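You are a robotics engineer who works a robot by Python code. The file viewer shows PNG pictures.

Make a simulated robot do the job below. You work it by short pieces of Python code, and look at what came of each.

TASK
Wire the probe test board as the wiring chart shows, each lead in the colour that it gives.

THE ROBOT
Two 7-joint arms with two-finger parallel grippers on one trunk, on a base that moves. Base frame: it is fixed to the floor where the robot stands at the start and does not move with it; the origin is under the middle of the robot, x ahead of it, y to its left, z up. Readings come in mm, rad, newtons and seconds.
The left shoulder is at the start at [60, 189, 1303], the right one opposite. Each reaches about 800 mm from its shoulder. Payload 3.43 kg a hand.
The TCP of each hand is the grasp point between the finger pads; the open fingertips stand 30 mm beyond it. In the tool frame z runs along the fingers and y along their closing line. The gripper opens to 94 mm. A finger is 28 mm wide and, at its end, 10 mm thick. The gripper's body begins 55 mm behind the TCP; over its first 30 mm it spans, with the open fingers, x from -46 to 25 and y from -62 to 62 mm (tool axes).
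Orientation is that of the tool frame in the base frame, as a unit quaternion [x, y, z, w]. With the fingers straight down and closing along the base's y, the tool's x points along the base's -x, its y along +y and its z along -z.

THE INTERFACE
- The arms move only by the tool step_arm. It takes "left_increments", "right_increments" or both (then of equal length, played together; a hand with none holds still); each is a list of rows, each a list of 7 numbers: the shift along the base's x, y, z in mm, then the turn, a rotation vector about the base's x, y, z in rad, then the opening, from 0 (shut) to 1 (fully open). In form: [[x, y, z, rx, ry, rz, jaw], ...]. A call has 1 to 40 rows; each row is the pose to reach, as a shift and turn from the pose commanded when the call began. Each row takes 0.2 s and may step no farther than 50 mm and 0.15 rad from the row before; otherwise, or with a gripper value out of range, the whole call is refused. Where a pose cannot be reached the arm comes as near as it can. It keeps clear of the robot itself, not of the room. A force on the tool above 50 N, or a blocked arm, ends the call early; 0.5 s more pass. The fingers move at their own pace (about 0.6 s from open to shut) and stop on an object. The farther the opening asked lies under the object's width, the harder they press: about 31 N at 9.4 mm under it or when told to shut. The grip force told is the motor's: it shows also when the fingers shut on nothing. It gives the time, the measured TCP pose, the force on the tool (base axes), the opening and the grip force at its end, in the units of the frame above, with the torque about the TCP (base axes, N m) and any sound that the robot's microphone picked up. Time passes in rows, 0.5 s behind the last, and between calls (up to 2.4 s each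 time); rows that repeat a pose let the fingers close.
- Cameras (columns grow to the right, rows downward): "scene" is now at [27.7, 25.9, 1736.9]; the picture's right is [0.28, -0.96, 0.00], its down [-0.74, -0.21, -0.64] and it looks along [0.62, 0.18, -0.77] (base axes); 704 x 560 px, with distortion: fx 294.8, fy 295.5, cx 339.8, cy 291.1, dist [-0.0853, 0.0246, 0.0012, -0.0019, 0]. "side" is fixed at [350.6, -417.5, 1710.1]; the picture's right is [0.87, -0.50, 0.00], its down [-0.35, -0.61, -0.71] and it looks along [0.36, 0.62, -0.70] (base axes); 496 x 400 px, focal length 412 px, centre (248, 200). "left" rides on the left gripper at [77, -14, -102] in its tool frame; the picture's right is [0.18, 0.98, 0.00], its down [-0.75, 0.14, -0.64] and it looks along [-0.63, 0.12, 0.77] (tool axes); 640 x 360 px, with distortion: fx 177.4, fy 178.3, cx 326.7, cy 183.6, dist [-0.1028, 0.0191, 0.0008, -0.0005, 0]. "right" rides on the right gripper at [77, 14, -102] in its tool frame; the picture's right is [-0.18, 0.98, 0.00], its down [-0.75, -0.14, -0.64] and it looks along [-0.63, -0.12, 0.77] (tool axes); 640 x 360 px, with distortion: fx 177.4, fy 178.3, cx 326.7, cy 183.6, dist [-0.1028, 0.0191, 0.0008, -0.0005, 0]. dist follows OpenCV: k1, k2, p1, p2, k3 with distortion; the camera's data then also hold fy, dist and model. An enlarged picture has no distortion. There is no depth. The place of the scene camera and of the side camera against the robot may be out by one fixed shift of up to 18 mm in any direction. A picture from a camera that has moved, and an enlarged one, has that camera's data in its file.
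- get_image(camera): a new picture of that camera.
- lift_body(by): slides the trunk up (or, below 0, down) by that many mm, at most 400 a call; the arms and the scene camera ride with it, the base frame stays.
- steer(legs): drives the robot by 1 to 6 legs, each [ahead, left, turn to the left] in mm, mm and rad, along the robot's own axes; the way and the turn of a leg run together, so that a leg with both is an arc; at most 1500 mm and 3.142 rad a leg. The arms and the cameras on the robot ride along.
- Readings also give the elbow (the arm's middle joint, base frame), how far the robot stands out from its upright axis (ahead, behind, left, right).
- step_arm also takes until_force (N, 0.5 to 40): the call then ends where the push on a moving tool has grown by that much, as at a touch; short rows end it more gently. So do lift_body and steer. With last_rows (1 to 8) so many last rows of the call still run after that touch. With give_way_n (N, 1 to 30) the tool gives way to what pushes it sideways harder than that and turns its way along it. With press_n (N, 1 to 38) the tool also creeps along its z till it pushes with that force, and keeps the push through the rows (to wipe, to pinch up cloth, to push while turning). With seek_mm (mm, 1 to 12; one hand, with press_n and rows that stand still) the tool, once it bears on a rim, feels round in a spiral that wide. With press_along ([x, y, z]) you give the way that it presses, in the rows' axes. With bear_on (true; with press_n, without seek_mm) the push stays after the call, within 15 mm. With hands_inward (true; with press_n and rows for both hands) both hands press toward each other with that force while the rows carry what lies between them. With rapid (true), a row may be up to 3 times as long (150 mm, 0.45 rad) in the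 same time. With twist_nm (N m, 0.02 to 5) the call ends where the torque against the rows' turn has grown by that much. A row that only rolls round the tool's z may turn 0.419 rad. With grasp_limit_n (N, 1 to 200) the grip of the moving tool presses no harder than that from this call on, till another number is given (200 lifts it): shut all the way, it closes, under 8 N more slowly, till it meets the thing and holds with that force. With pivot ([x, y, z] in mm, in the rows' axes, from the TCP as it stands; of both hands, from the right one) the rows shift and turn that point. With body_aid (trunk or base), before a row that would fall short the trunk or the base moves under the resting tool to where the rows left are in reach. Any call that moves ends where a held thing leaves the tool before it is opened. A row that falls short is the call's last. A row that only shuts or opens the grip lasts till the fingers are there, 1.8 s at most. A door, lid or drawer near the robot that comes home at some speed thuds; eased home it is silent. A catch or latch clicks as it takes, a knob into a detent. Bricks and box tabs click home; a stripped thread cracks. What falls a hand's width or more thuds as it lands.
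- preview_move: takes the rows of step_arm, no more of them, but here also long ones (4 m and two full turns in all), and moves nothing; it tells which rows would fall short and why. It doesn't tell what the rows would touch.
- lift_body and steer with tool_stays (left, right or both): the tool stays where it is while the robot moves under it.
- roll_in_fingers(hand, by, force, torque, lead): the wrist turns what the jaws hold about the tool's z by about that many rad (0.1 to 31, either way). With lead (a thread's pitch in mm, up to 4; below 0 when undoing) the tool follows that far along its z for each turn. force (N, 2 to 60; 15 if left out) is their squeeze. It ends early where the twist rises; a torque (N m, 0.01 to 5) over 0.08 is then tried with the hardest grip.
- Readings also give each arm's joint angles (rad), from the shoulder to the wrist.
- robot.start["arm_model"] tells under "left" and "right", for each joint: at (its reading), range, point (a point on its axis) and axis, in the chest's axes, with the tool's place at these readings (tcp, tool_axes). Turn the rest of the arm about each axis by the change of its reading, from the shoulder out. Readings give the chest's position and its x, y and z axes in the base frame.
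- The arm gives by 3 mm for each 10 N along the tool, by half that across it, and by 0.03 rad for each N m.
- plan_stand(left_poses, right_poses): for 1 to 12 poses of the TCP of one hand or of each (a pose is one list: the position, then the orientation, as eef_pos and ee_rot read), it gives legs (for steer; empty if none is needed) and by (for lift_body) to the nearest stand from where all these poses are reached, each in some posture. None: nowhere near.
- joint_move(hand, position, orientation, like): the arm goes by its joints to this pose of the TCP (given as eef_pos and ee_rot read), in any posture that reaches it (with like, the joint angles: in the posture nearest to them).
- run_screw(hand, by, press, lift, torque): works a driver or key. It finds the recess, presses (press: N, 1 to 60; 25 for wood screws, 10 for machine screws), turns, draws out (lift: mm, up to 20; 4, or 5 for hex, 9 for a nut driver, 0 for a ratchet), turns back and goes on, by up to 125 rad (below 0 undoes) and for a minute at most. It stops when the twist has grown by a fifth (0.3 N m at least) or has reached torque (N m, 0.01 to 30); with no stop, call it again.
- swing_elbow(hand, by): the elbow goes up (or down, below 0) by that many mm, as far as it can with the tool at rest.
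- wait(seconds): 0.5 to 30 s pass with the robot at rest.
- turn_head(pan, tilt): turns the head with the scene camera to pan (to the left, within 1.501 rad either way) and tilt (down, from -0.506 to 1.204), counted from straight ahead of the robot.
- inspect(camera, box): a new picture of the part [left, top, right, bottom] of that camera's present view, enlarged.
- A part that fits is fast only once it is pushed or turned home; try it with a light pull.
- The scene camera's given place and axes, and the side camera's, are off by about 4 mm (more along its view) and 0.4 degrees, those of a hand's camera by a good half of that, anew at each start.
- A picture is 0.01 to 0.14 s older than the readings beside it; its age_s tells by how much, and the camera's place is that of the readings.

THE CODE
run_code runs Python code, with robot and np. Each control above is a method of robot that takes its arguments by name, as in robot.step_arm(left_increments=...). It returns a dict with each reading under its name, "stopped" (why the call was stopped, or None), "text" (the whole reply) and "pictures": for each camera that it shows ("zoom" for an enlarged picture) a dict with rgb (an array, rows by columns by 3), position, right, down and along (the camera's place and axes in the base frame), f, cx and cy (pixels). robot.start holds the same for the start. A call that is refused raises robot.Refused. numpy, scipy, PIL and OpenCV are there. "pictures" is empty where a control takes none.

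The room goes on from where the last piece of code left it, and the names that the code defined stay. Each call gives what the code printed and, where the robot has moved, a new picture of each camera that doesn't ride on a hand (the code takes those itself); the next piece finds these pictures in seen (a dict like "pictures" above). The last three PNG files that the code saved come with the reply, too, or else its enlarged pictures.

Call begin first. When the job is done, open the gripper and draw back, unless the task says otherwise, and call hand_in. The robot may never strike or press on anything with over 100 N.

Request:
begin()

```text
The code runs in /workdir/runs/start0.
time_s: 0.0
left_eef_pos: [380.7, 318.3, 1219.0]
left_ee_rot: [0.0, 1.0, -0.001, -0.002]
left_ft_force: [-0.1, -0.5, -0.7]
left_ft_torque: [-0.01, 0.03, 0.0]
left_gripper_width: 94.0
left_gripper_force: 0.0
left_joint angles: [0.384, 0.269, 0.087, 2.009, 0.0, 0.775, -0.384]
left_elbow: [181.4, 238.2, 1595.0]
right_eef_pos: [343.8, -66.6, 1247.3]
right_ee_rot: [0.0, 1.0, 0.0, 0.0]
right_ft_force: [-0.1, -0.2, 0.0]
right_ft_torque: [0.0, 0.01, 0.02]
right_gripper_width: 93.9
right_gripper_force: 0.0
right_joint angles: [-0.408, 0.096, 0.126, 2.084, 0.0, 0.836, 0.408]
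right_elbow: [137.4, -156.5, 1608.2]
trunk travel left (down, up): [-875.0, 115.0]
robot x, y, heading: [0.2, 0.6, -0.001]
stands out: [433.0, 230.0, 381.0, 274.0]
chest position: [2.3, 1.2, 1302.2]
chest axes: [[1.0, 0.0, -0.0011], [0.0, 1.0, -0.0006], [0.0011, 0.0006, 1.0]]
head pan, tilt: [0.281, 0.873]
at 0 s; pictures: scene, side
```

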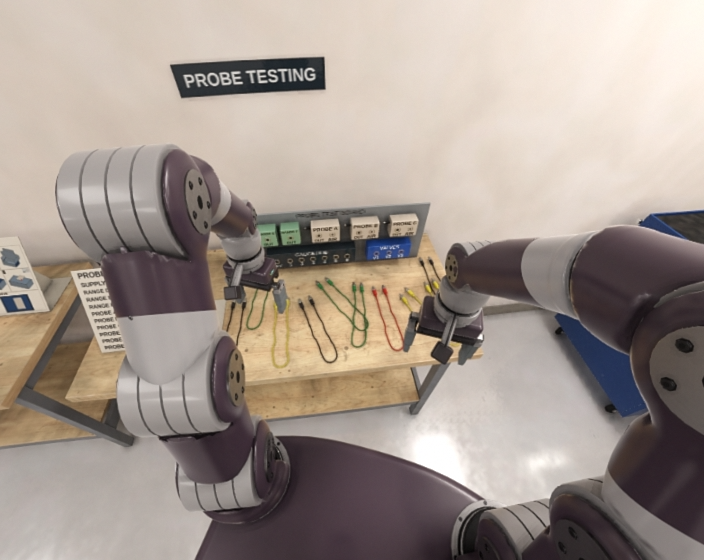

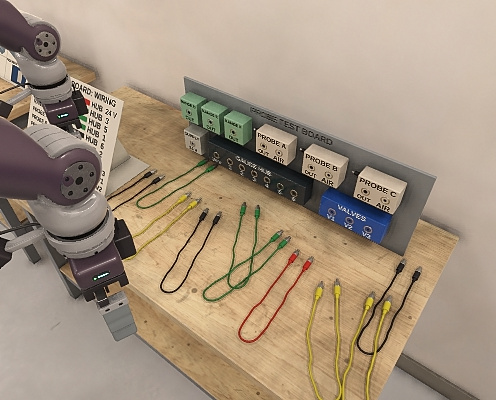

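```python
from PIL import Image
import os, json
print(robot.start.keys())
print(robot.start['arm_model'])
def save(p,name,scale=1):
    im=Image.fromarray(np.asarray(p['rgb']).astype(np.uint8))
    if scale!=1: im=im.resize((int(im.width*scale),int(im.height*scale)),Image.LANCZOS)
    im.save(name)
r=robot.get_image(camera='left'); print(r['text']); print({k:v for k,v in r['pictures']['left'].items() if k!='rgb'})
save(r['pictures']['left'],'l.png',2)
r=robot.get_image(camera='right'); save(r['pictures']['right'],'r.png',2)
r=robot.inspect(camera='side',box=[170,60,440,280]); print(r['text']); save(r['pictures']['zoom'],'z.png')
```

```text
dict_keys(['stopped', 'text', 'time_s', 'left_eef_pos', 'left_ee_rot', 'left_ft_force', 'left_ft_torque', 'left_gripper_width', 'left_gripper_force', 'left_joint angles', 'left_elbow', 'right_eef_pos', 'right_ee_rot', 'right_ft_force', 'right_ft_torque', 'right_gripper_width', 'right_gripper_force', 'right_joint angles', 'right_elbow', 'trunk travel left (down, up)', 'robot x, y, heading', 'stands out', 'chest position', 'chest axes', 'head pan, tilt', 'pictures', 'arm_model'])
{'left': {'at': [0.38397, 0.26965, 0.08762, 2.00887, -0.00017, 0.77545, -0.38397], 'range': [[-2.25147, 2.25147], [-0.31416, 2.70526], [-0.45379, 1.65806], [0.03491, 2.56563], [-2.86234, 2.86234], [-2.00713, 0.95993], [-3.00197, 3.00197]], 'point': [[58.7, 188.1, -99.4], [58.6, 188.0, 0.6], [97.7, 203.7, 153.7], [179.1, 236.6, 290.4], [258.3, 268.6, 253.0], [377.8, 317.0, 121.8], [377.9, 317.0, 51.8]], 'axis': [[-0.0011, -0.0006, 1.0], [-0.3746, 0.9272, 0.0002], [-0.3746, 0.9272, 0.0002], [-0.3746, 0.9272, 0.0002], [-0.6498, -0.2627, 0.7132], [-0.3746, 0.9272, 0.0003], [-0.001, -0.0007, 1.0]], 'slides': [False, False, False, False, False, False, False], 'tcp':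 [378.1, 317.1, -83.2], 'tool_axes': [[-1.0, 0.0, -0.001], [0.0, 1.0, 0.0007], [0.001, 0.0007, -1.0]]}, 'right': {'at': [-0.40788, 0.09617, 0.12549, 2.08357, 0.0, 0.83654, 0.40788], 'range': [[-2.25147, 2.25147], [-0.31416, 2.70526], [-0.45379, 1.65806], [0.03491, 2.56563], [-2.86234, 2.86234], [-2.00713, 0.95993], [-3.00197, 3.00197]], 'point': [[58.7, -189.6, -99.7], [58.6, -189.7, 0.3], [72.4, -183.7, 158.4], [135.4, -156.6, 305.7], [215.7, -121.8, 273.6], [341.2, -67.6, 150.5], [341.3, -67.6, 80.5]], 'axis': [[0.0011, 0.0006, -1.0], [-0.3967, 0.918, 0.0002], [-0.3967, 0.918, 0.0002], [-0.3967, 0.918, 0.0002], [0.6821, 0.2949, -0.6692], [-0.3967, 0.9179, 0.0001], [0.001, 0.0006, -1.0]], 'slides': [False, False, False, False, False, False, False], 'tcp': [341.4, -67.5, -54.5], 'tool_axes': [[-1.0, 0.0, -0.001], [0.0, 1.0, 0.0006], [0.001, 0.0006, -1.0]]}}
taken
{'position': array([ 304.7,  304.8, 1319.2]), 'right': array([-1.847e-01,  9.828e-01, -9.000e-04]), 'down': array([0.7543, 0.1423, 0.6409]), 'along': array([ 0.63  ,  0.1177, -0.7676]), 'f': 177.4, 'cx': 326.7, 'cy': 183.6, 'fy': 178.3, 'dist': array([-0.1028,  0.0191,  0.0008, -0.0005,  0.    ]), 'model': 'radial', 'age_s': 0.041}
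1.82 times; it has an f, cx and cy of its own
at 0 s; pictures: l.png, r.png, z.png
```

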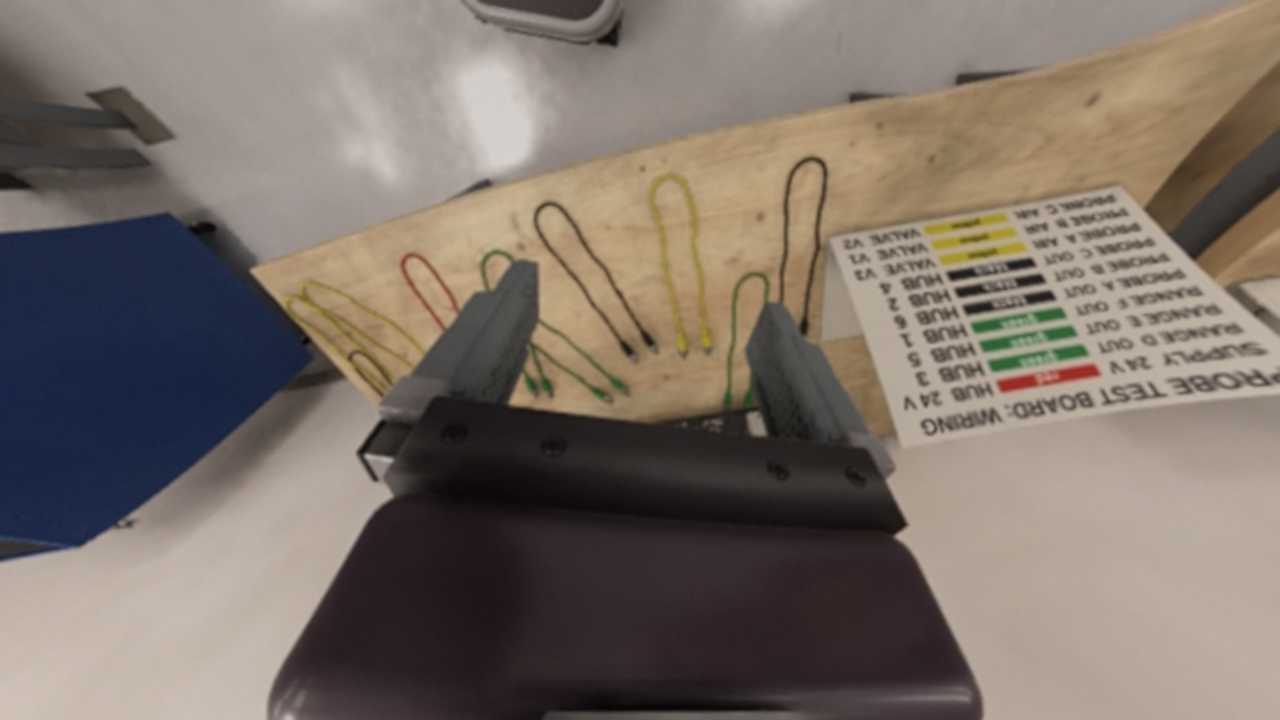

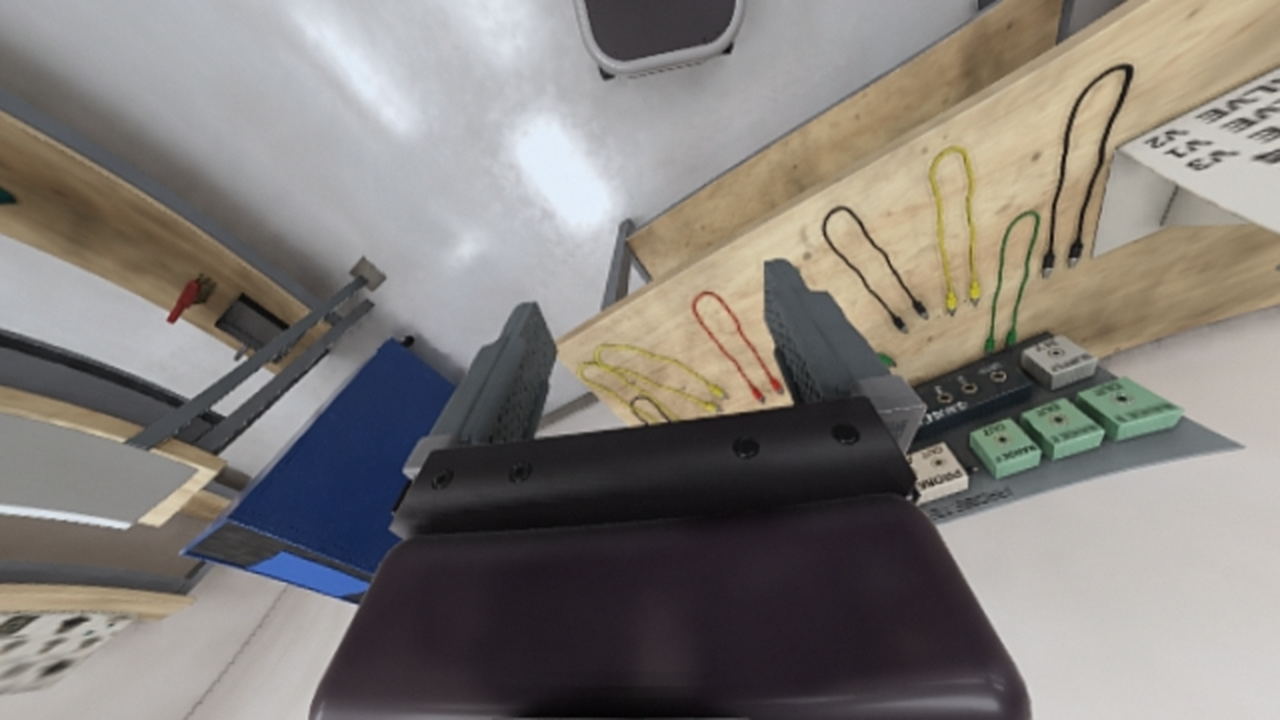

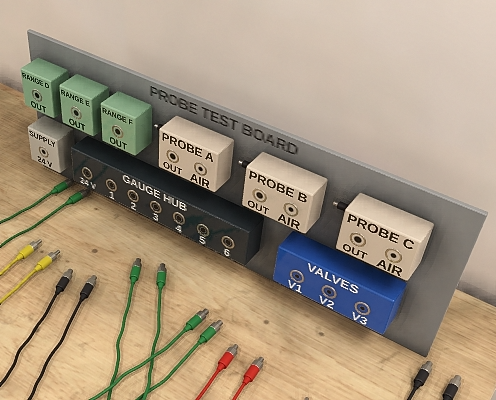

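```python
r=robot.inspect(camera='left',box=[405,75,640,235]); print(r['text']);
Image.fromarray(r['pictures']['zoom']['rgb']).rotate(180).resize((1280,720),Image.LANCZOS).save('chart.png')
print(r['pictures']['zoom']['rgb'].shape)
r=robot.inspect(camera='side',box=[200,190,340,300]); save(r['pictures']['zoom'],'z.png',2)
r=robot.inspect(camera='scene',box=[210,190,470,390]); save(r['pictures']['zoom'],'z2.png',2)
```

```text
1.96 times; it has an f, cx and cy of its own
(358, 640, 3)
at 0 s; pictures: chart.png, z.png, z2.png
```

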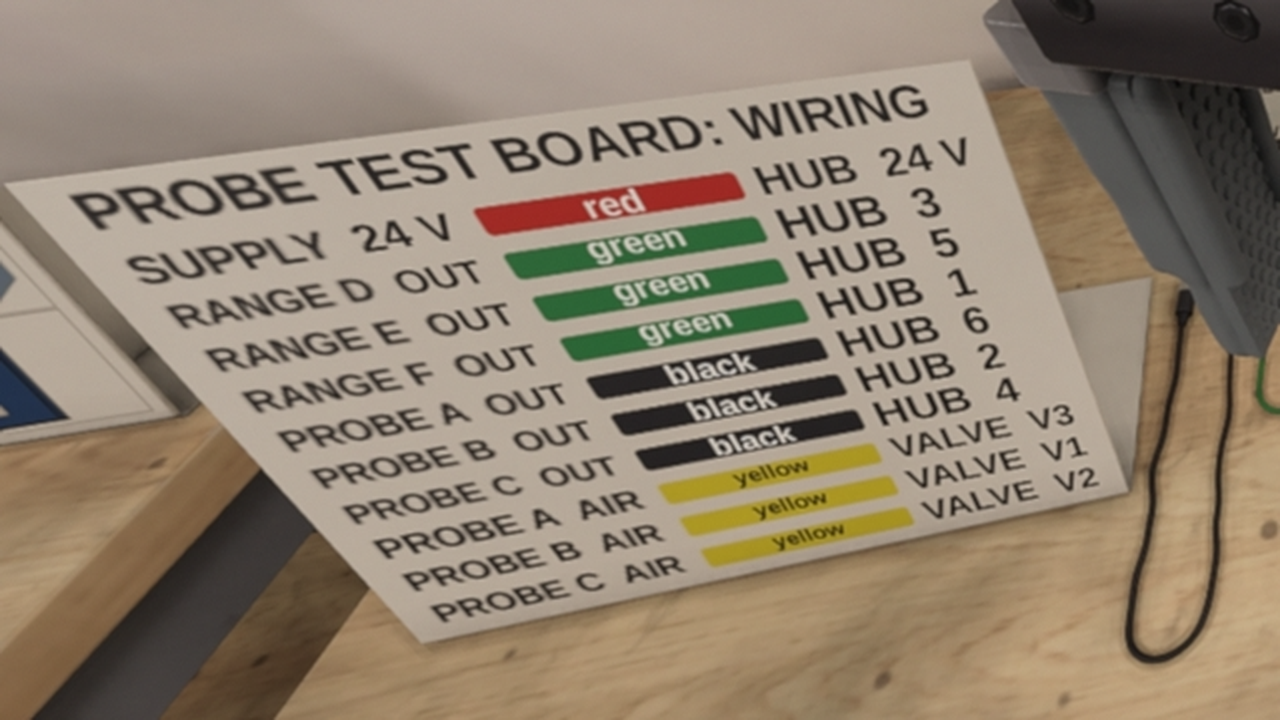

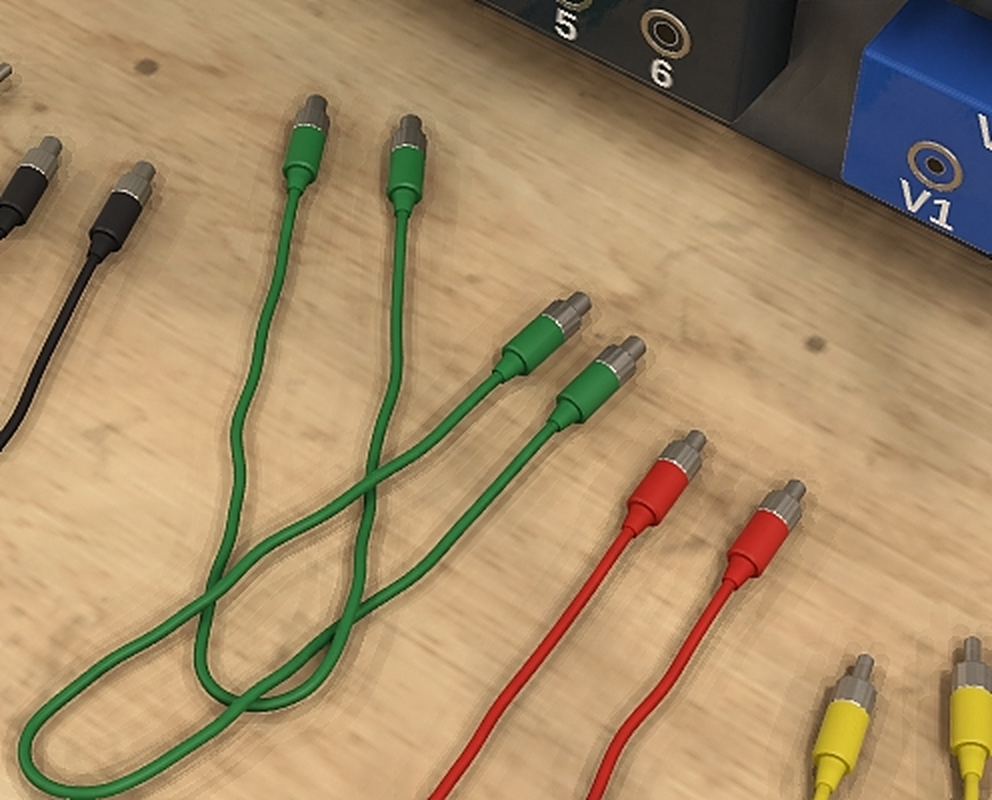

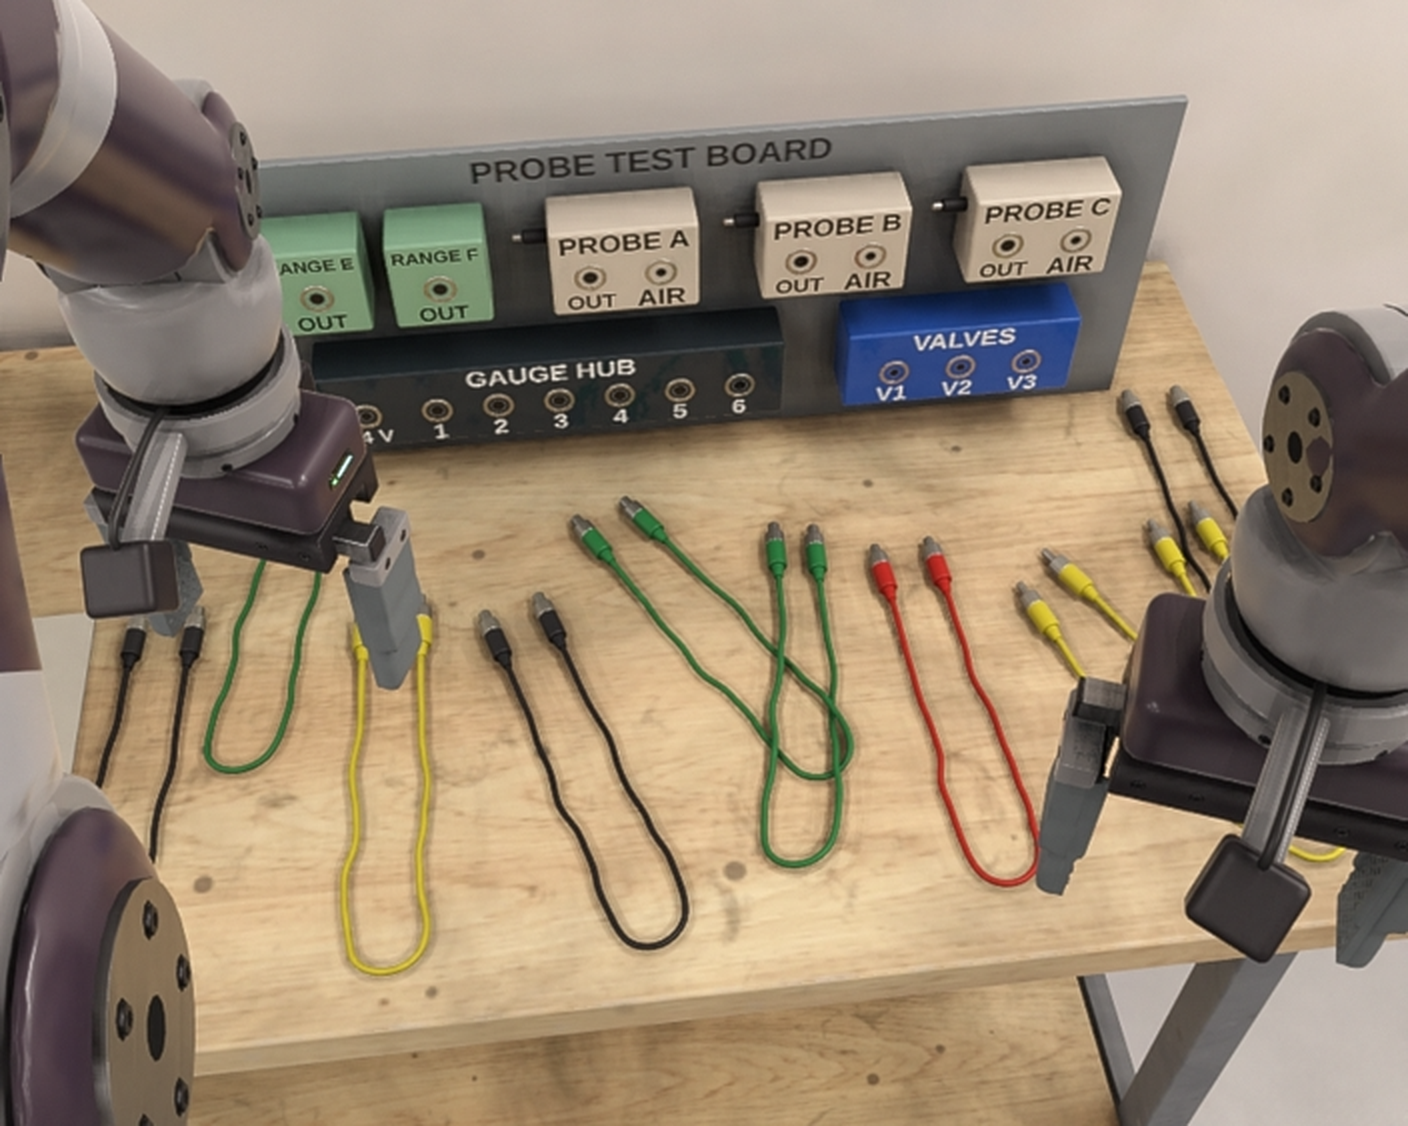

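```python
import time, cv2
from scipy.spatial.transform import Rotation as Rot
from PIL import ImageDraw
def ray(p,u,v):
    fx=p['f']; fy=p.get('fy',fx)
    if 'dist' in p and p['dist'] is not None and np.any(np.asarray(p['dist'])!=0):
        K=np.array([[fx,0,p['cx']],[0,fy,p['cy']],[0,0,1.]])
        xy=cv2.undistortPointsIter(np.array([[[u,v]]],float),K,np.asarray(p['dist'],float),None,None,(3,100,1e-9))[0,0]
    else: xy=((u-p['cx'])/fx,(v-p['cy'])/fy)
    d=np.asarray(p['along'])+xy[0]*np.asarray(p['right'])+xy[1]*np.asarray(p['down'])
    return np.asarray(p['position'],float), d/np.linalg.norm(d)
def proj(p,X):
    X=np.atleast_2d(np.asarray(X,float))-np.asarray(p['position'])
    z=X@np.asarray(p['along']); x=X@np.asarray(p['right'])/z; y=X@np.asarray(p['down'])/z
    if 'dist' in p and p['dist'] is not None:
        k1,k2,p1,p2,k3=p['dist']; r2=x*x+y*y; c=1+k1*r2+k2*r2*r2+k3*r2**3
        x,y=x*c+2*p1*x*y+p2*(r2+2*x*x), y*c+p1*(r2+2*y*y)+2*p2*x*y
    return np.stack([p['cx']+p['f']*x,p['cy']+p.get('fy',p['f'])*y],1)
def tri(rays):
    A=np.zeros((3,3));b=np.zeros(3)
    for o,d in rays:
        M=np.eye(3)-np.outer(d,d);A+=M;b+=M@o
    X=np.linalg.solve(A,b)
    return X,[float(np.linalg.norm(np.cross(X-o,d))) for o,d in rays]
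def onplane(p,u,v,P0,n):
    o,d=ray(p,u,v); n=np.asarray(n,float); return o+d*((np.asarray(P0,float)-o)@n)/(d@n)
def onz(p,u,v,z): return onplane(p,u,v,[0,0,z],[0,0,1])
def zoom(cam,box): return robot.inspect(camera=cam,box=[int(b) for b in box])['pictures']['zoom']
np.set_printoptions(precision=2,suppress=True,linewidth=160)
zs=zoom('side',[175,80,415,260]); save(zs,'a.png',2)
zc=zoom('scene',[250,200,430,280]); save(zc,'b.png',2)
for z in (zs,zc): print({k:v for k,v in z.items() if k!='rgb'},z['rgb'].shape)
```

```text
{'position': array([ 350.6, -417.5, 1710.1]), 'right': array([ 0.87, -0.5 ,  0.  ]), 'down': array([-0.35, -0.61, -0.71]), 'along': array([ 0.36,  0.62, -0.7 ]), 'f': 851.2, 'cx': 150.9, 'cy': 262.0, 'age_s': 0.032} (400, 496, 3)
{'position': array([  27.7,   25.9, 1736.9]), 'right': array([ 0.28, -0.96,  0.  ]), 'down': array([-0.74, -0.21, -0.64]), 'along': array([ 0.62,  0.18, -0.77]), 'f': 1133.8, 'cx': 350.3, 'cy': 480.9, 'age_s': 0.036} (563, 704, 3)
at 0 s; pictures: a.png, b.png
```

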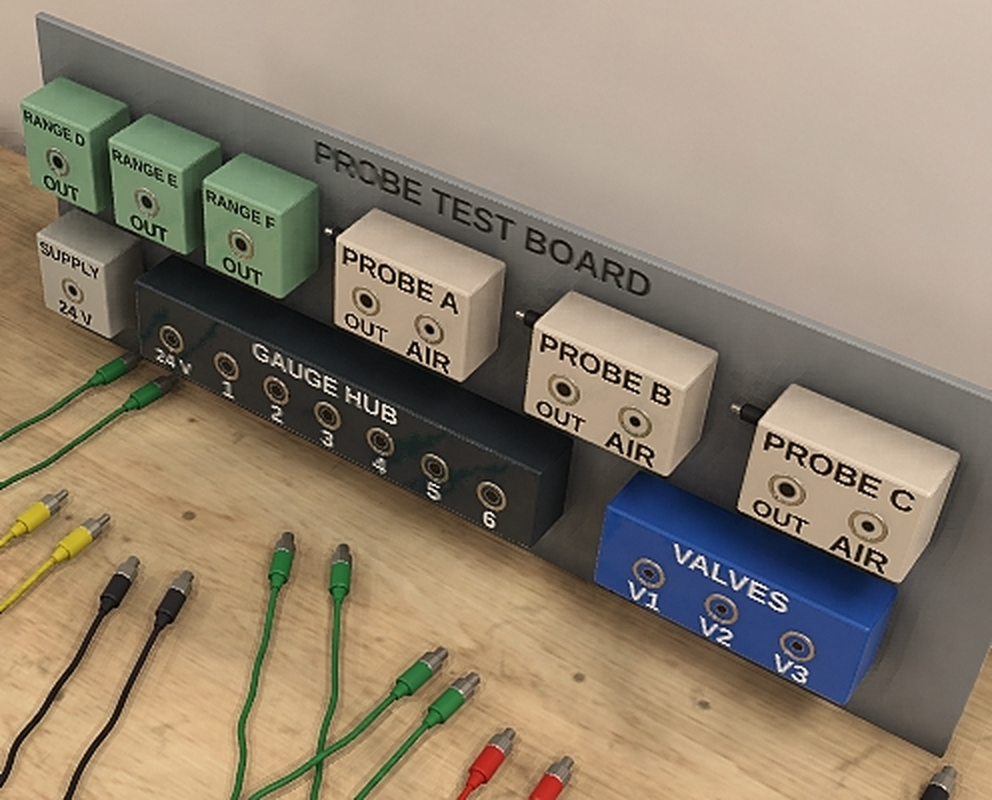

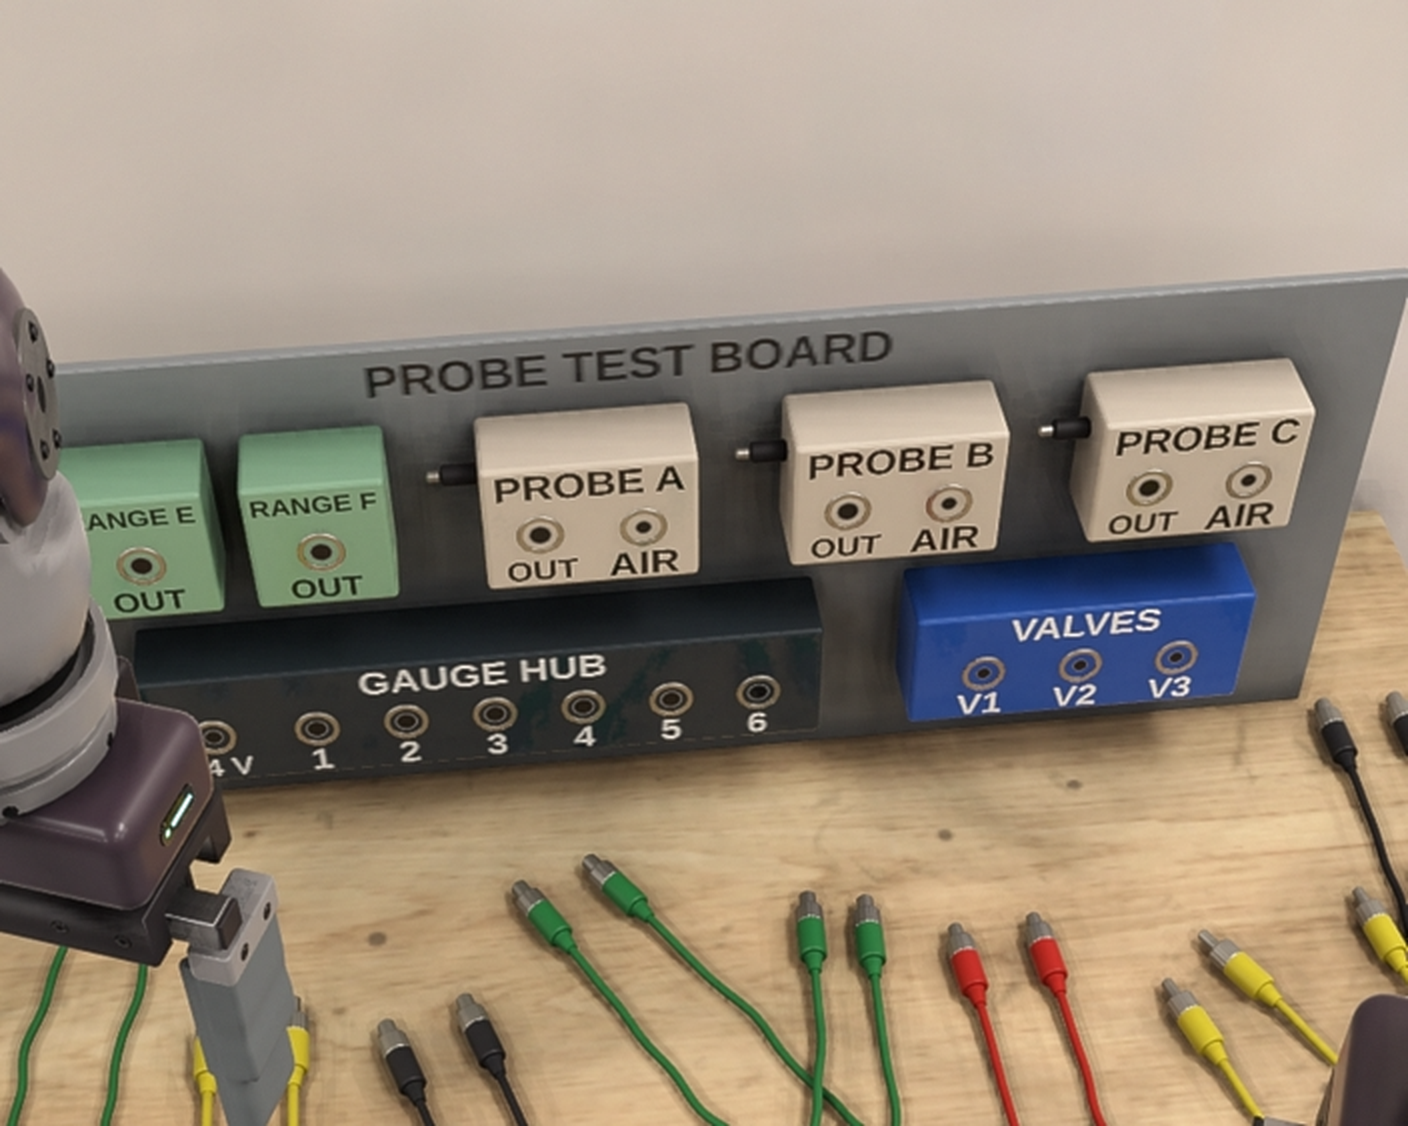

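```python
A={'E':((147,202),(141,566)),'F':((241,244),(321,552)),'Ao':((366,301),(540,535)),'Aa':((429,329),(643,527)),'Bo':((564,390),(847,511)),'Ba':((634,422),(949,503)),'Co':((787,490),(1149,487)),'Ca':((868,526),(1249,480)),
'H24':((171,339),(213,737)),'H1':((226,366),(316,729)),'H2':((276,390),(406,721)),'H3':((327,416),(495,714)),'H4':((380,441),(583,707)),'H5':((434,468),(671,699)),'H6':((491,496),(758,692)),'V1':((648,573),(982,673)),'V2':((721,609),(1079,665)),'V3':((797,646),(1175,657)),
'knot1':((190,516),(377,939)),'knot2':((579,678),(945,835)),'knot3':((703,705),(1073,785)),'corner':((942,756),(1298,697)),'g1':((287,535),(518,884)),'g2':((342,546),(588,858)),'r1':((509,731),(957,926))}
S0={}
for k,(a,b) in A.items():
    X,e=tri([ray(zs,a[0]/2-.25,a[1]/2-.25),ray(zc,b[0]/2-.25,b[1]/2-.25)]); S0[k]=X; print(k,X,np.round(e,1))
```

```text
E [ 765.32  517.81 1026.44] [1. 1.]
F [ 797.56  438.11 1027.74] [1.1 1.1]
Ao [ 838.01  340.48 1028.1 ] [0.8 0.8]
Aa [ 857.08  294.1  1028.67] [0.9 0.9]
Bo [ 896.62  201.67 1028.27] [0.7 0.7]
Ba [ 914.08  154.57 1030.07] [0.6 0.6]
Co [ 953.57   62.26 1030.17] [0.7 0.7]
Ca [ 972.     15.63 1031.1 ] [1. 1.]
H24 [769.73 502.72 912.21] [1. 1.]
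H1 [790.18 453.8  912.22] [1.1 1.1]
H2 [808.1  410.67 912.97] [1.2 1.2]
H3 [825.64 367.71 912.96] [1. 1.]
H4 [843.46 325.25 913.42] [1.4 1.4]
H5 [860.38 282.11 914.68] [1.1 1.1]
H6 [878.72 239.78 914.18] [1.1 1.1]
V1 [925.47 129.3  914.3 ] [1. 1.]
V2 [945.47  80.9  914.65] [1. 1.]
V3 [965.5   32.76 915.08] [1. 1.]
knot1 [731.57 407.23 825.57] [1.3 1.3]
knot2 [885.41 133.58 828.84] [1.1 1.1]
knot3 [942.04  72.77 829.7 ] [1.2 1.2]
corner [1045.15  -39.65  833.24] [1.5 1.5]
g1 [778.57 343.66 837.68] [0.8 0.8]
g2 [806.96 313.67 837.86] [1.1 1.1]
r1 [811.79 112.45 841.08] [1.2 1.2]
at 0 s; pictures: none, as the robot has not moved
```

```python
P=np.array([S0[k] for k in ['E','F','Ao','Aa','Bo','Ba','Co','Ca','H24','H1','H2','H3','H4','H5','H6','V1','V2','V3']])
c=P[:,:2].mean(0); _,_,Vt=np.linalg.svd(P[:,:2]-c); print(c,Vt)
n=Vt[1]*np.sign(Vt[1][0]); TH=np.arctan2(n[1],n[0]); print(np.degrees(TH))
RB=Rot.from_euler('z',TH).as_matrix(); OB=np.array([c[0],c[1],0])
def toB(X): return (np.asarray(X)-OB)@RB
def fromB(X): return np.asarray(X,float)@RB.T+OB
for k in S0: print(k,toB(S0[k]))
def topview(p,z,u0,u1,v0,v1,s=1.0,grid=100):
    H=int((u1-u0)*s);W=int((v1-v0)*s)
    jj,ii=np.meshgrid(np.arange(W),np.arange(H))
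    B=np.stack([u1-ii/s,v1-jj/s,np.full(ii.shape,z)],-1).reshape(-1,3)
    X=fromB(B); uv=proj(p,X); 
    dz=(X-p['position'])@p['along']; rr=np.linalg.norm(X-p['position'],axis=1)
    uv[dz<0.35*rr]=-10
    uv=uv.reshape(H,W,2).astype(np.float32)
    im=cv2.remap(p['rgb'],uv[...,0],uv[...,1],cv2.INTER_CUBIC)
    im=Image.fromarray(im); d=ImageDraw.Draw(im,'RGBA')
    if grid:
        for u in np.arange(np.ceil(u0/grid)*grid,u1,grid):
            d.line([(0,(u1-u)*s),(W,(u1-u)*s)],fill=(0,0,255,70)); d.text((2,(u1-u)*s),str(int(u)),fill=(0,0,255,255))
        for v in np.arange(np.ceil(v0/grid)*grid,v1,grid):
            d.line([((v1-v)*s,0),((v1-v)*s,H)],fill=(0,0,255,70)); d.text(((v1-v)*s+2,2),str(int(v)),fill=(0,0,255,255))
    return im
z1=zoom('scene',[60,180,500,440]); z2=zoom('side',[60,100,496,400])
topview(z1,830,-700,200,-700,900,0.9).save('a.png'); topview(z2,830,-700,200,-700,900,0.9).save('b.png')
print(toB([0,0,0]))
```

```text
[867.05 269.42] [[ 0.38 -0.92]
 [-0.92 -0.38]]
22.541396861583546
E [   1.26  268.4  1026.44]
F [   0.48  182.44 1027.74]
Ao [   0.41   76.76 1028.1 ]
Aa [   0.25   26.61 1028.67]
Bo [   1.34  -73.91 1028.27]
Ba [  -0.59 -124.11 1030.07]
Co [   0.49 -224.5  1030.17]
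Ca [  -0.36 -274.64 1031.1 ]
H24 [ -0.45 252.78 912.21]
H1 [ -0.31 199.76 912.22]
H2 [ -0.3  153.05 912.97]
H3 [ -0.57 106.65 912.96]
H4 [ -0.39  60.6  913.42]
H5 [ -1.29  14.27 914.68]
H6 [ -0.59 -31.85 914.18]
V1 [   0.25 -151.81  914.3 ]
V2 [   0.16 -204.19  914.65]
V3 [   0.2  -256.32  915.08]
knot1 [-72.31 179.21 825.57]
knot2 [ -35.12 -132.5   828.84]
knot3 [  -6.13 -210.37  829.7 ]
corner [  46.01 -353.73  833.24]
g1 [-53.26 102.48 837.68]
g2 [-38.54  63.9  837.86]
r1 [-111.21 -123.8   841.08]
[-904.09   83.54    0.  ]
at 0 s; pictures: a.png, b.png
```

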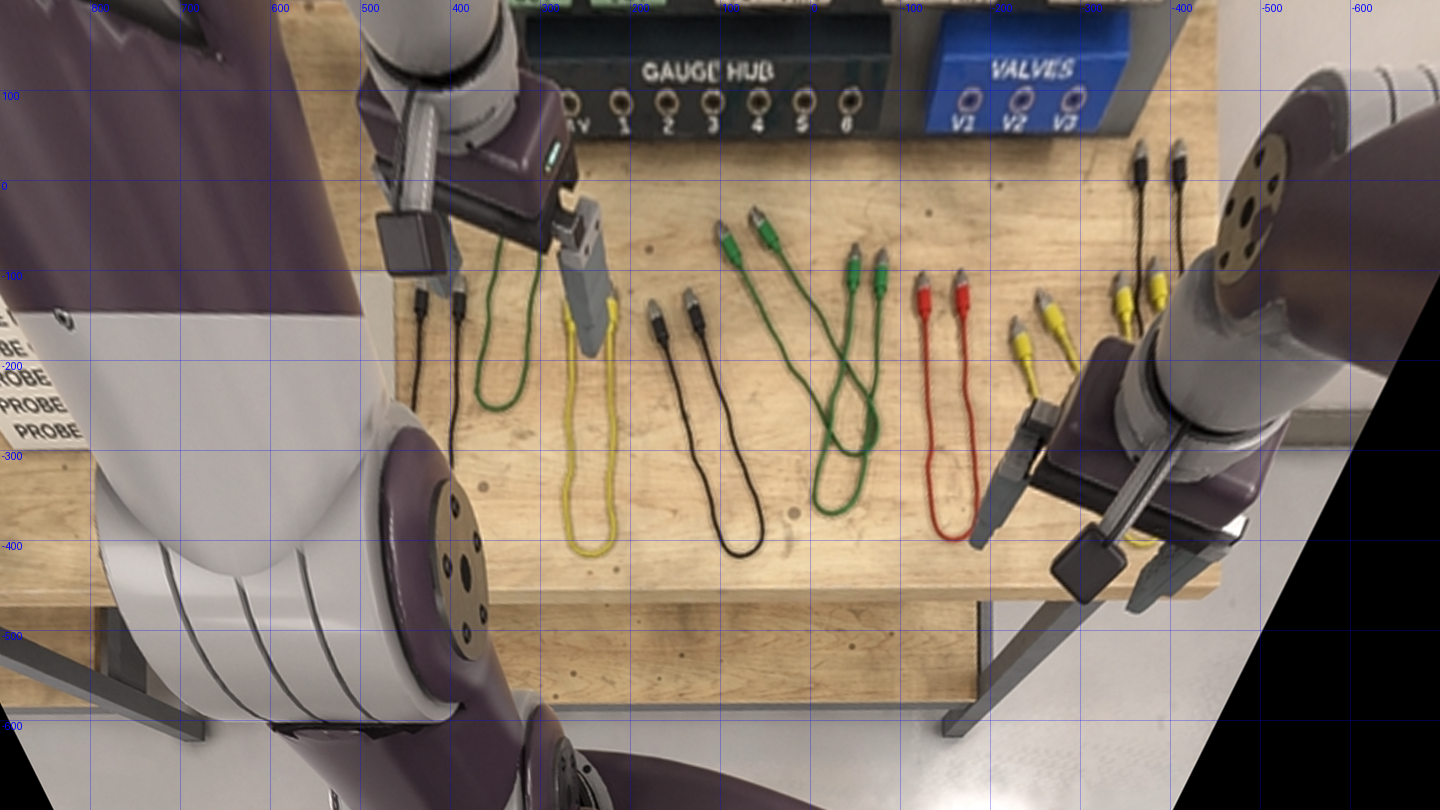

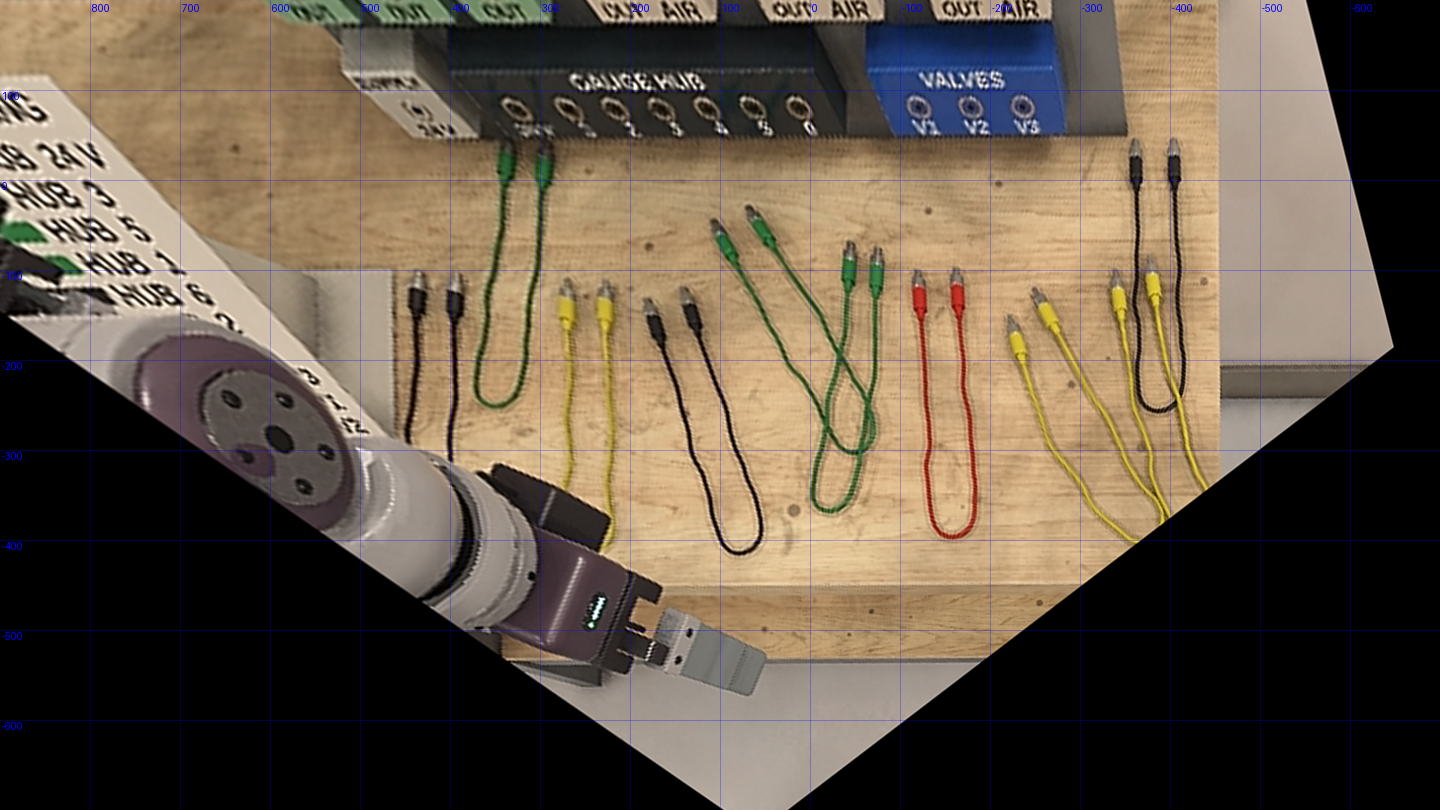

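```python
r=robot.steer(legs=[[0,0,float(TH)],[160,-45,0]]); print(r['text'])
r=robot.turn_head(pan=0,tilt=0.95); print(r['text'])
```

```text
time_s: 3.2
left_eef_pos: [394.9, 461.8, 1216.9]
left_ee_rot: [-0.197, 0.98, 0.0, -0.001]
left_ft_force: [-0.6, -0.5, 0.0]
left_ft_torque: [0.02, 0.02, 0.0]
left_gripper_width: 94.0
left_gripper_force: 0.1
left_joint angles: [0.384, 0.271, 0.087, 2.007, 0.0, 0.778, -0.384]
left_elbow: [242.0, 309.5, 1591.6]
right_eef_pos: [508.9, 92.9, 1248.7]
right_ee_rot: [-0.197, 0.98, -0.001, -0.001]
right_ft_force: [0.5, -0.6, 0.5]
right_ft_torque: [0.01, -0.02, -0.03]
right_gripper_width: 93.9
right_gripper_force: 0.1
right_joint angles: [-0.407, 0.098, 0.124, 2.08, 0.0, 0.84, 0.408]
right_elbow: [348.9, -70.6, 1608.5]
trunk travel left (down, up): [-875.0, 115.0]
robot x, y, heading: [164.9, 21.5, 0.396]
stands out: [435.0, 263.0, 380.0, 275.0]
chest position: [168.2, 22.1, 1303.2]
chest axes: [[0.9226, 0.3857, -0.0025], [-0.3857, 0.9226, -0.0002], [0.0022, 0.0012, 1.0]]
head pan, tilt: [0.281, 0.873]
time_s: 4.3
left_eef_pos: [393.6, 459.6, 1217.9]
left_ee_rot: [-0.197, 0.98, -0.001, 0.0]
left_ft_force: [0.7, 0.0, 0.3]
left_ft_torque: [-0.02, 0.01, -0.01]
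left_gripper_width: 94.0
left_gripper_force: 0.0
left_joint angles: [0.384, 0.271, 0.087, 2.009, 0.0, 0.777, -0.384]
left_elbow: [240.2, 310.0, 1592.9]
right_eef_pos: [506.9, 91.9, 1247.3]
right_ee_rot: [-0.197, 0.98, -0.001, 0.0]
right_ft_force: [0.4, 0.0, 0.0]
right_ft_torque: [-0.02, -0.03, 0.0]
right_gripper_width: 93.9
right_gripper_force: 0.0
right_joint angles: [-0.408, 0.096, 0.124, 2.082, 0.0, 0.84, 0.408]
right_elbow: [351.9, -71.0, 1607.6]
trunk travel left (down, up): [-875.0, 115.0]
robot x, y, heading: [164.8, 21.5, 0.396]
stands out: [433.0, 263.0, 381.0, 274.0]
chest position: [164.6, 20.8, 1303.2]
chest axes: [[0.9226, 0.3857, -0.0011], [-0.3857, 0.9226, -0.0006], [0.0008, 0.001, 1.0]]
head pan, tilt: [-0.002, 0.949]
at 4 s; pictures: scene, side
```

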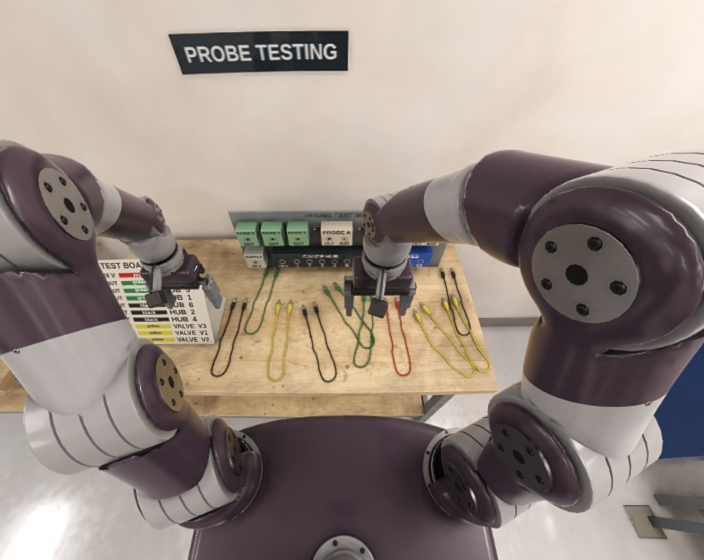

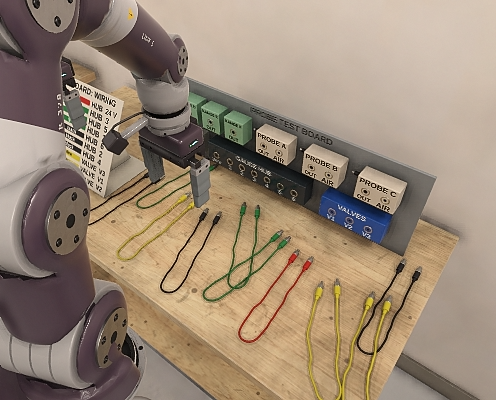

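```python
ST={'r':r}
JAW={'left':1.0,'right':1.0}
def upd(r):
    if 'left_eef_pos' in r: ST['r']=r
    return r
def pose(h):
    r=ST['r']; return np.array(r[h+'_eef_pos'],float), Rot.from_quat(r[h+'_ee_rot']).as_matrix()
def RT(alpha,yaw=0,roll=0):
    a=np.radians(alpha)
    M=np.array([[-np.cos(a),0,np.sin(a)],[0,1,0],[-np.sin(a),0,-np.cos(a)]])
    return RB@Rot.from_euler('z',yaw,degrees=True).as_matrix()@Rot.from_euler('x',roll,degrees=True).as_matrix()@M
def poseB(h):
    p,R=pose(h); M=RB.T@R
    y=M[:,1]; yaw=np.degrees(np.arctan2(-y[0],y[1])); roll=np.degrees(np.arcsin(y[2]))
    M2=(Rot.from_euler('z',yaw,degrees=True).as_matrix()@Rot.from_euler('x',roll,degrees=True).as_matrix()).T@M
    return toB(p), np.array([np.degrees(np.arctan2(M2[0,2],-M2[2,2])),yaw,roll])
def mkrows(h,wps,step=30,rstep=0.1,jaw=None,hold=0,ease=True):
    p0,R0=pose(h); rows=[]; pa,Ra=p0,R0; j=JAW[h] if jaw is None else jaw
    for (pb,Rb) in wps:
        if Rb is None: Rb=Ra
        rv=Rot.from_matrix(Rb@Ra.T).as_rotvec()
        n=max(1,int(np.ceil(max(np.linalg.norm(pb-pa)/step,np.linalg.norm(rv)/rstep))))
        for i in range(1,n+1):
            t=i/n; p=pa+(pb-pa)*t; R=Rot.from_rotvec(rv*t).as_matrix()@Ra
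            rows.append([*(p-p0),*Rot.from_matrix(R@R0.T).as_rotvec(),j])
        pa,Ra=pb,Rb
    rows+= [rows[-1]]*hold
    return [[float(x) for x in r] for r in rows]
def brief(h,r=None):
    r=r or ST['r']; p,a=poseB(h)
    s=f"{h[0]} B{p} ang{a} F{np.array(r[h+'_ft_force'])@RB} w{r[h+'_gripper_width']} g{r[h+'_gripper_force']}"
    if r.get('stopped'): s+=' STOP:'+str(r['stopped'])
    known=('time_s','left_','right_','trunk travel','robot x','stands out','chest','head pan')
    ex=[l for l in r['text'].split('\n') if not l.startswith(known)]
    if ex: s+=' | '+' / '.join(ex)
    print(s)
def step(h,rows,**kw):
    r=upd(robot.step_arm(**{h+'_increments':rows},**kw)); JAW[h]=rows[-1][6]; return r
def go(h,B,R=None,step_mm=30,rstep=0.1,jaw=None,hold=0,via=(),quiet=False,**kw):
    wps=[(fromB(b),RR) for b,RR in via]+[(fromB(B),R)]
    rows=mkrows(h,wps,step_mm,rstep,jaw,hold)
    if len(rows)>40: raise Exception('too many rows %d'%len(rows))
    r=step(h,rows,**kw)
    if not quiet: brief(h)
    return r
def prev(h,B,R=None,via=()):
    wps=[(fromB(b),RR) for b,RR in via]+[(fromB(B),R)]
    rows=mkrows(h,wps,100,0.3)
    r=robot.preview_move(**{h+'_increments':rows}); return r['text']
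print(poseB('left'),poseB('right'))
for h,B in [('right',[-200,-150,1050]),('right',[-35,-256,925]),('right',[-35,100,925]),('right',[-35,250,925]),('right',[-150,-400,860]),('right',[-300,-100,860]),('left',[-35,354,925]),('left',[-35,-30,925]),('left',[-35,-200,925]),('left',[-150,-150,860]),('left',[-35,354,1040])]:
    print(h,B,prev(h,B,RT(45)))
```

```text
(array([-364.38,  357.14, 1217.9 ]), array([-0.02,  0.19, -0.11])) (array([-400.69,  -25.9 , 1247.3 ]), array([-0.02,  0.19, -0.11]))
right [-200, -150, 1050] right hand would fall short: row 4 (row 4: joint 3 at its end (1 is at the shoulder); short by 50.0 mm and 0.14 rad; another posture of the arm reaches the last pose; with body_aid the robot looks for a place from which the rows are in reach)
right [-35, -256, 925] every row is in reach
right [-35, 100, 925] right hand would fall short: row 6 (row 6: the arm is stretched; short by 17.0 mm and 0.035 rad; the last pose is in reach with the trunk moved by -50.0 mm; with body_aid the robot looks for a place from which the rows are in reach)
right [-35, 250, 925] right hand would fall short: row 5, 6 (row 5: the arm is stretched; short by 12.0 mm and 0.017 rad; no clear posture reaches the last pose from here; it does with the base 71.0 mm ahead and 71.0 to the left and the trunk moved by -150.0; with body_aid the robot looks for a place from which the rows are in reach)
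right [-150, -400, 860] every row is in reach
right [-300, -100, 860] right hand would fall short: row 5 (row 5: joint 3, 7 at its end (1 is at the shoulder); short by 82.0 mm and 0.175 rad; another posture of the arm reaches the last pose; with body_aid the robot looks for a place from which the rows are in reach)
left [-35, 354, 925] every row is in reach
left [-35, -30, 925] left hand would fall short: row 6 (row 6: the arm is stretched; short by 21.0 mm and 0.035 rad; the last pose is in reach with the trunk moved by -200.0 mm; with body_aid the robot looks for a place from which the rows are in reach)
left [-35, -200, 925] left hand would fall short: row 6, 7, 8 (row 6: the arm would meet the other arm; short by 86.0 mm and 0.105 rad; no clear posture reaches the last pose from here; it does with the base 300.0 mm ahead and 0.0 to the left; with body_aid the robot looks for a place from which the rows are in reach)
left [-150, -150, 860] left hand would fall short: row 5, 6, 7 (row 5: the arm would meet the other arm; short by 72.0 mm and 0.087 rad; no clear posture reaches the last pose from here; it does with the base 71.0 mm ahead and -71.0 to the left; with body_aid the robot looks for a place from which the rows are in reach)
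left [-35, 354, 1040] every row is in reach
at 4 s; pictures: scene, side
```

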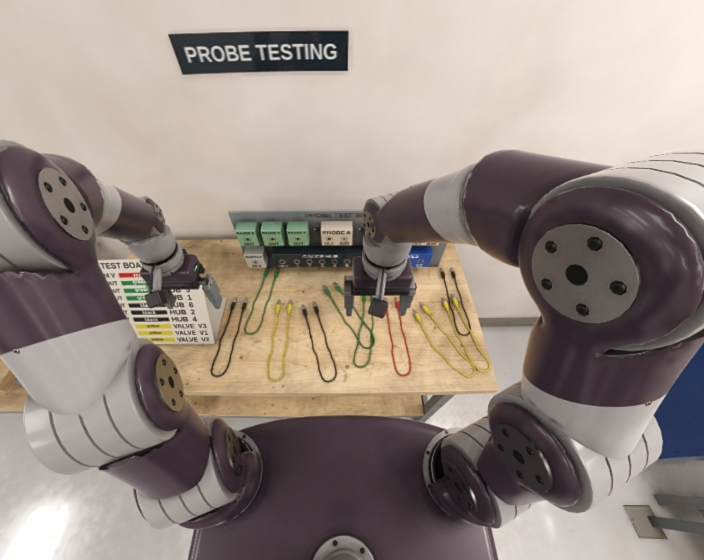

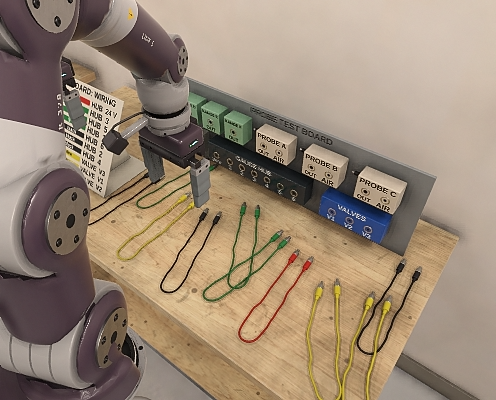

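```python
AM=robot.start['arm_model']
from scipy.optimize import least_squares
def fk_chest(h,q,pts=False):
    m=AM[h]; R=np.eye(3); t=np.zeros(3); P=[];Ax=[]
    for i in range(7):
        a=np.array(m['axis'][i]); a=a/np.linalg.norm(a); p=np.array(m['point'][i])
        P.append(R@p+t);Ax.append(R@a)
        Ri=Rot.from_rotvec(a*(q[i]-m['at'][i])).as_matrix()
        t=R@(p-Ri@p)+t; R=R@Ri
    tp=R@np.array(m['tcp'])+t; TR=R@np.array(m['tool_axes']).T
    return (tp,TR,np.array(P),np.array(Ax)) if pts else (tp,TR)
def chest():
    r=ST['r']; return np.array(r['chest position']),np.array(r['chest axes']).T
for h in ('left','right'):
    c0,C=chest(); tp,TR=fk_chest(h,ST['r'][h+'_joint angles']); print(c0+C@tp,pose(h)[0])
tp,TR,P,Ax=fk_chest('left',[0]*7,True); print(tp,TR,P,Ax)
tp,TR,P,Ax=fk_chest('right',[0]*7,True); print(tp,TR,P,Ax)
```

```text
[ 390.84  458.86 1219.09] [ 393.6  459.6 1217.9]
[ 505.67   90.31 1249.21] [ 506.9   91.9 1247.3]
[ 57.61 187.5  793.62] [[ 1.  0. -0.]
 [-0.  1. -0.]
 [ 0.  0.  1.]] [[ 58.7  188.1  -99.4 ]
 [ 58.58 188.     0.6 ]
 [ 58.43 187.84 159.39]
 [ 92.9  187.77 318.16]
 [ 58.1  187.71 404.67]
 [ 57.9  187.67 588.62]
 [ 57.82 187.57 658.62]] [[-0. -0.  1.]
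 [ 0.  1.  0.]
 [ 0.  1.  0.]
 [ 0.  1.  0.]
 [ 0.  0. -1.]
 [ 0.  1.  0.]
 [ 0.  0. -1.]]
[  57.69 -190.26  793.32] [[ 1.  0. -0.]
 [-0.  1. -0.]
 [ 0.  0.  1.]] [[  58.7  -189.6   -99.7 ]
 [  58.58 -189.7     0.3 ]
 [  58.4  -189.74  159.11]
 [  92.95 -189.94  317.88]
 [  58.13 -189.91  404.36]
 [  57.91 -190.09  588.32]
 [  57.82 -190.19  658.32]] [[ 0.  0. -1.]
 [-0.  1.  0.]
 [-0.  1.  0.]
 [-0.  1.  0.]
 [-0. -0.  1.]
 [ 0.  1.  0.]
 [-0. -0.  1.]]
at 4 s; pictures: none, as the robot has not moved
```

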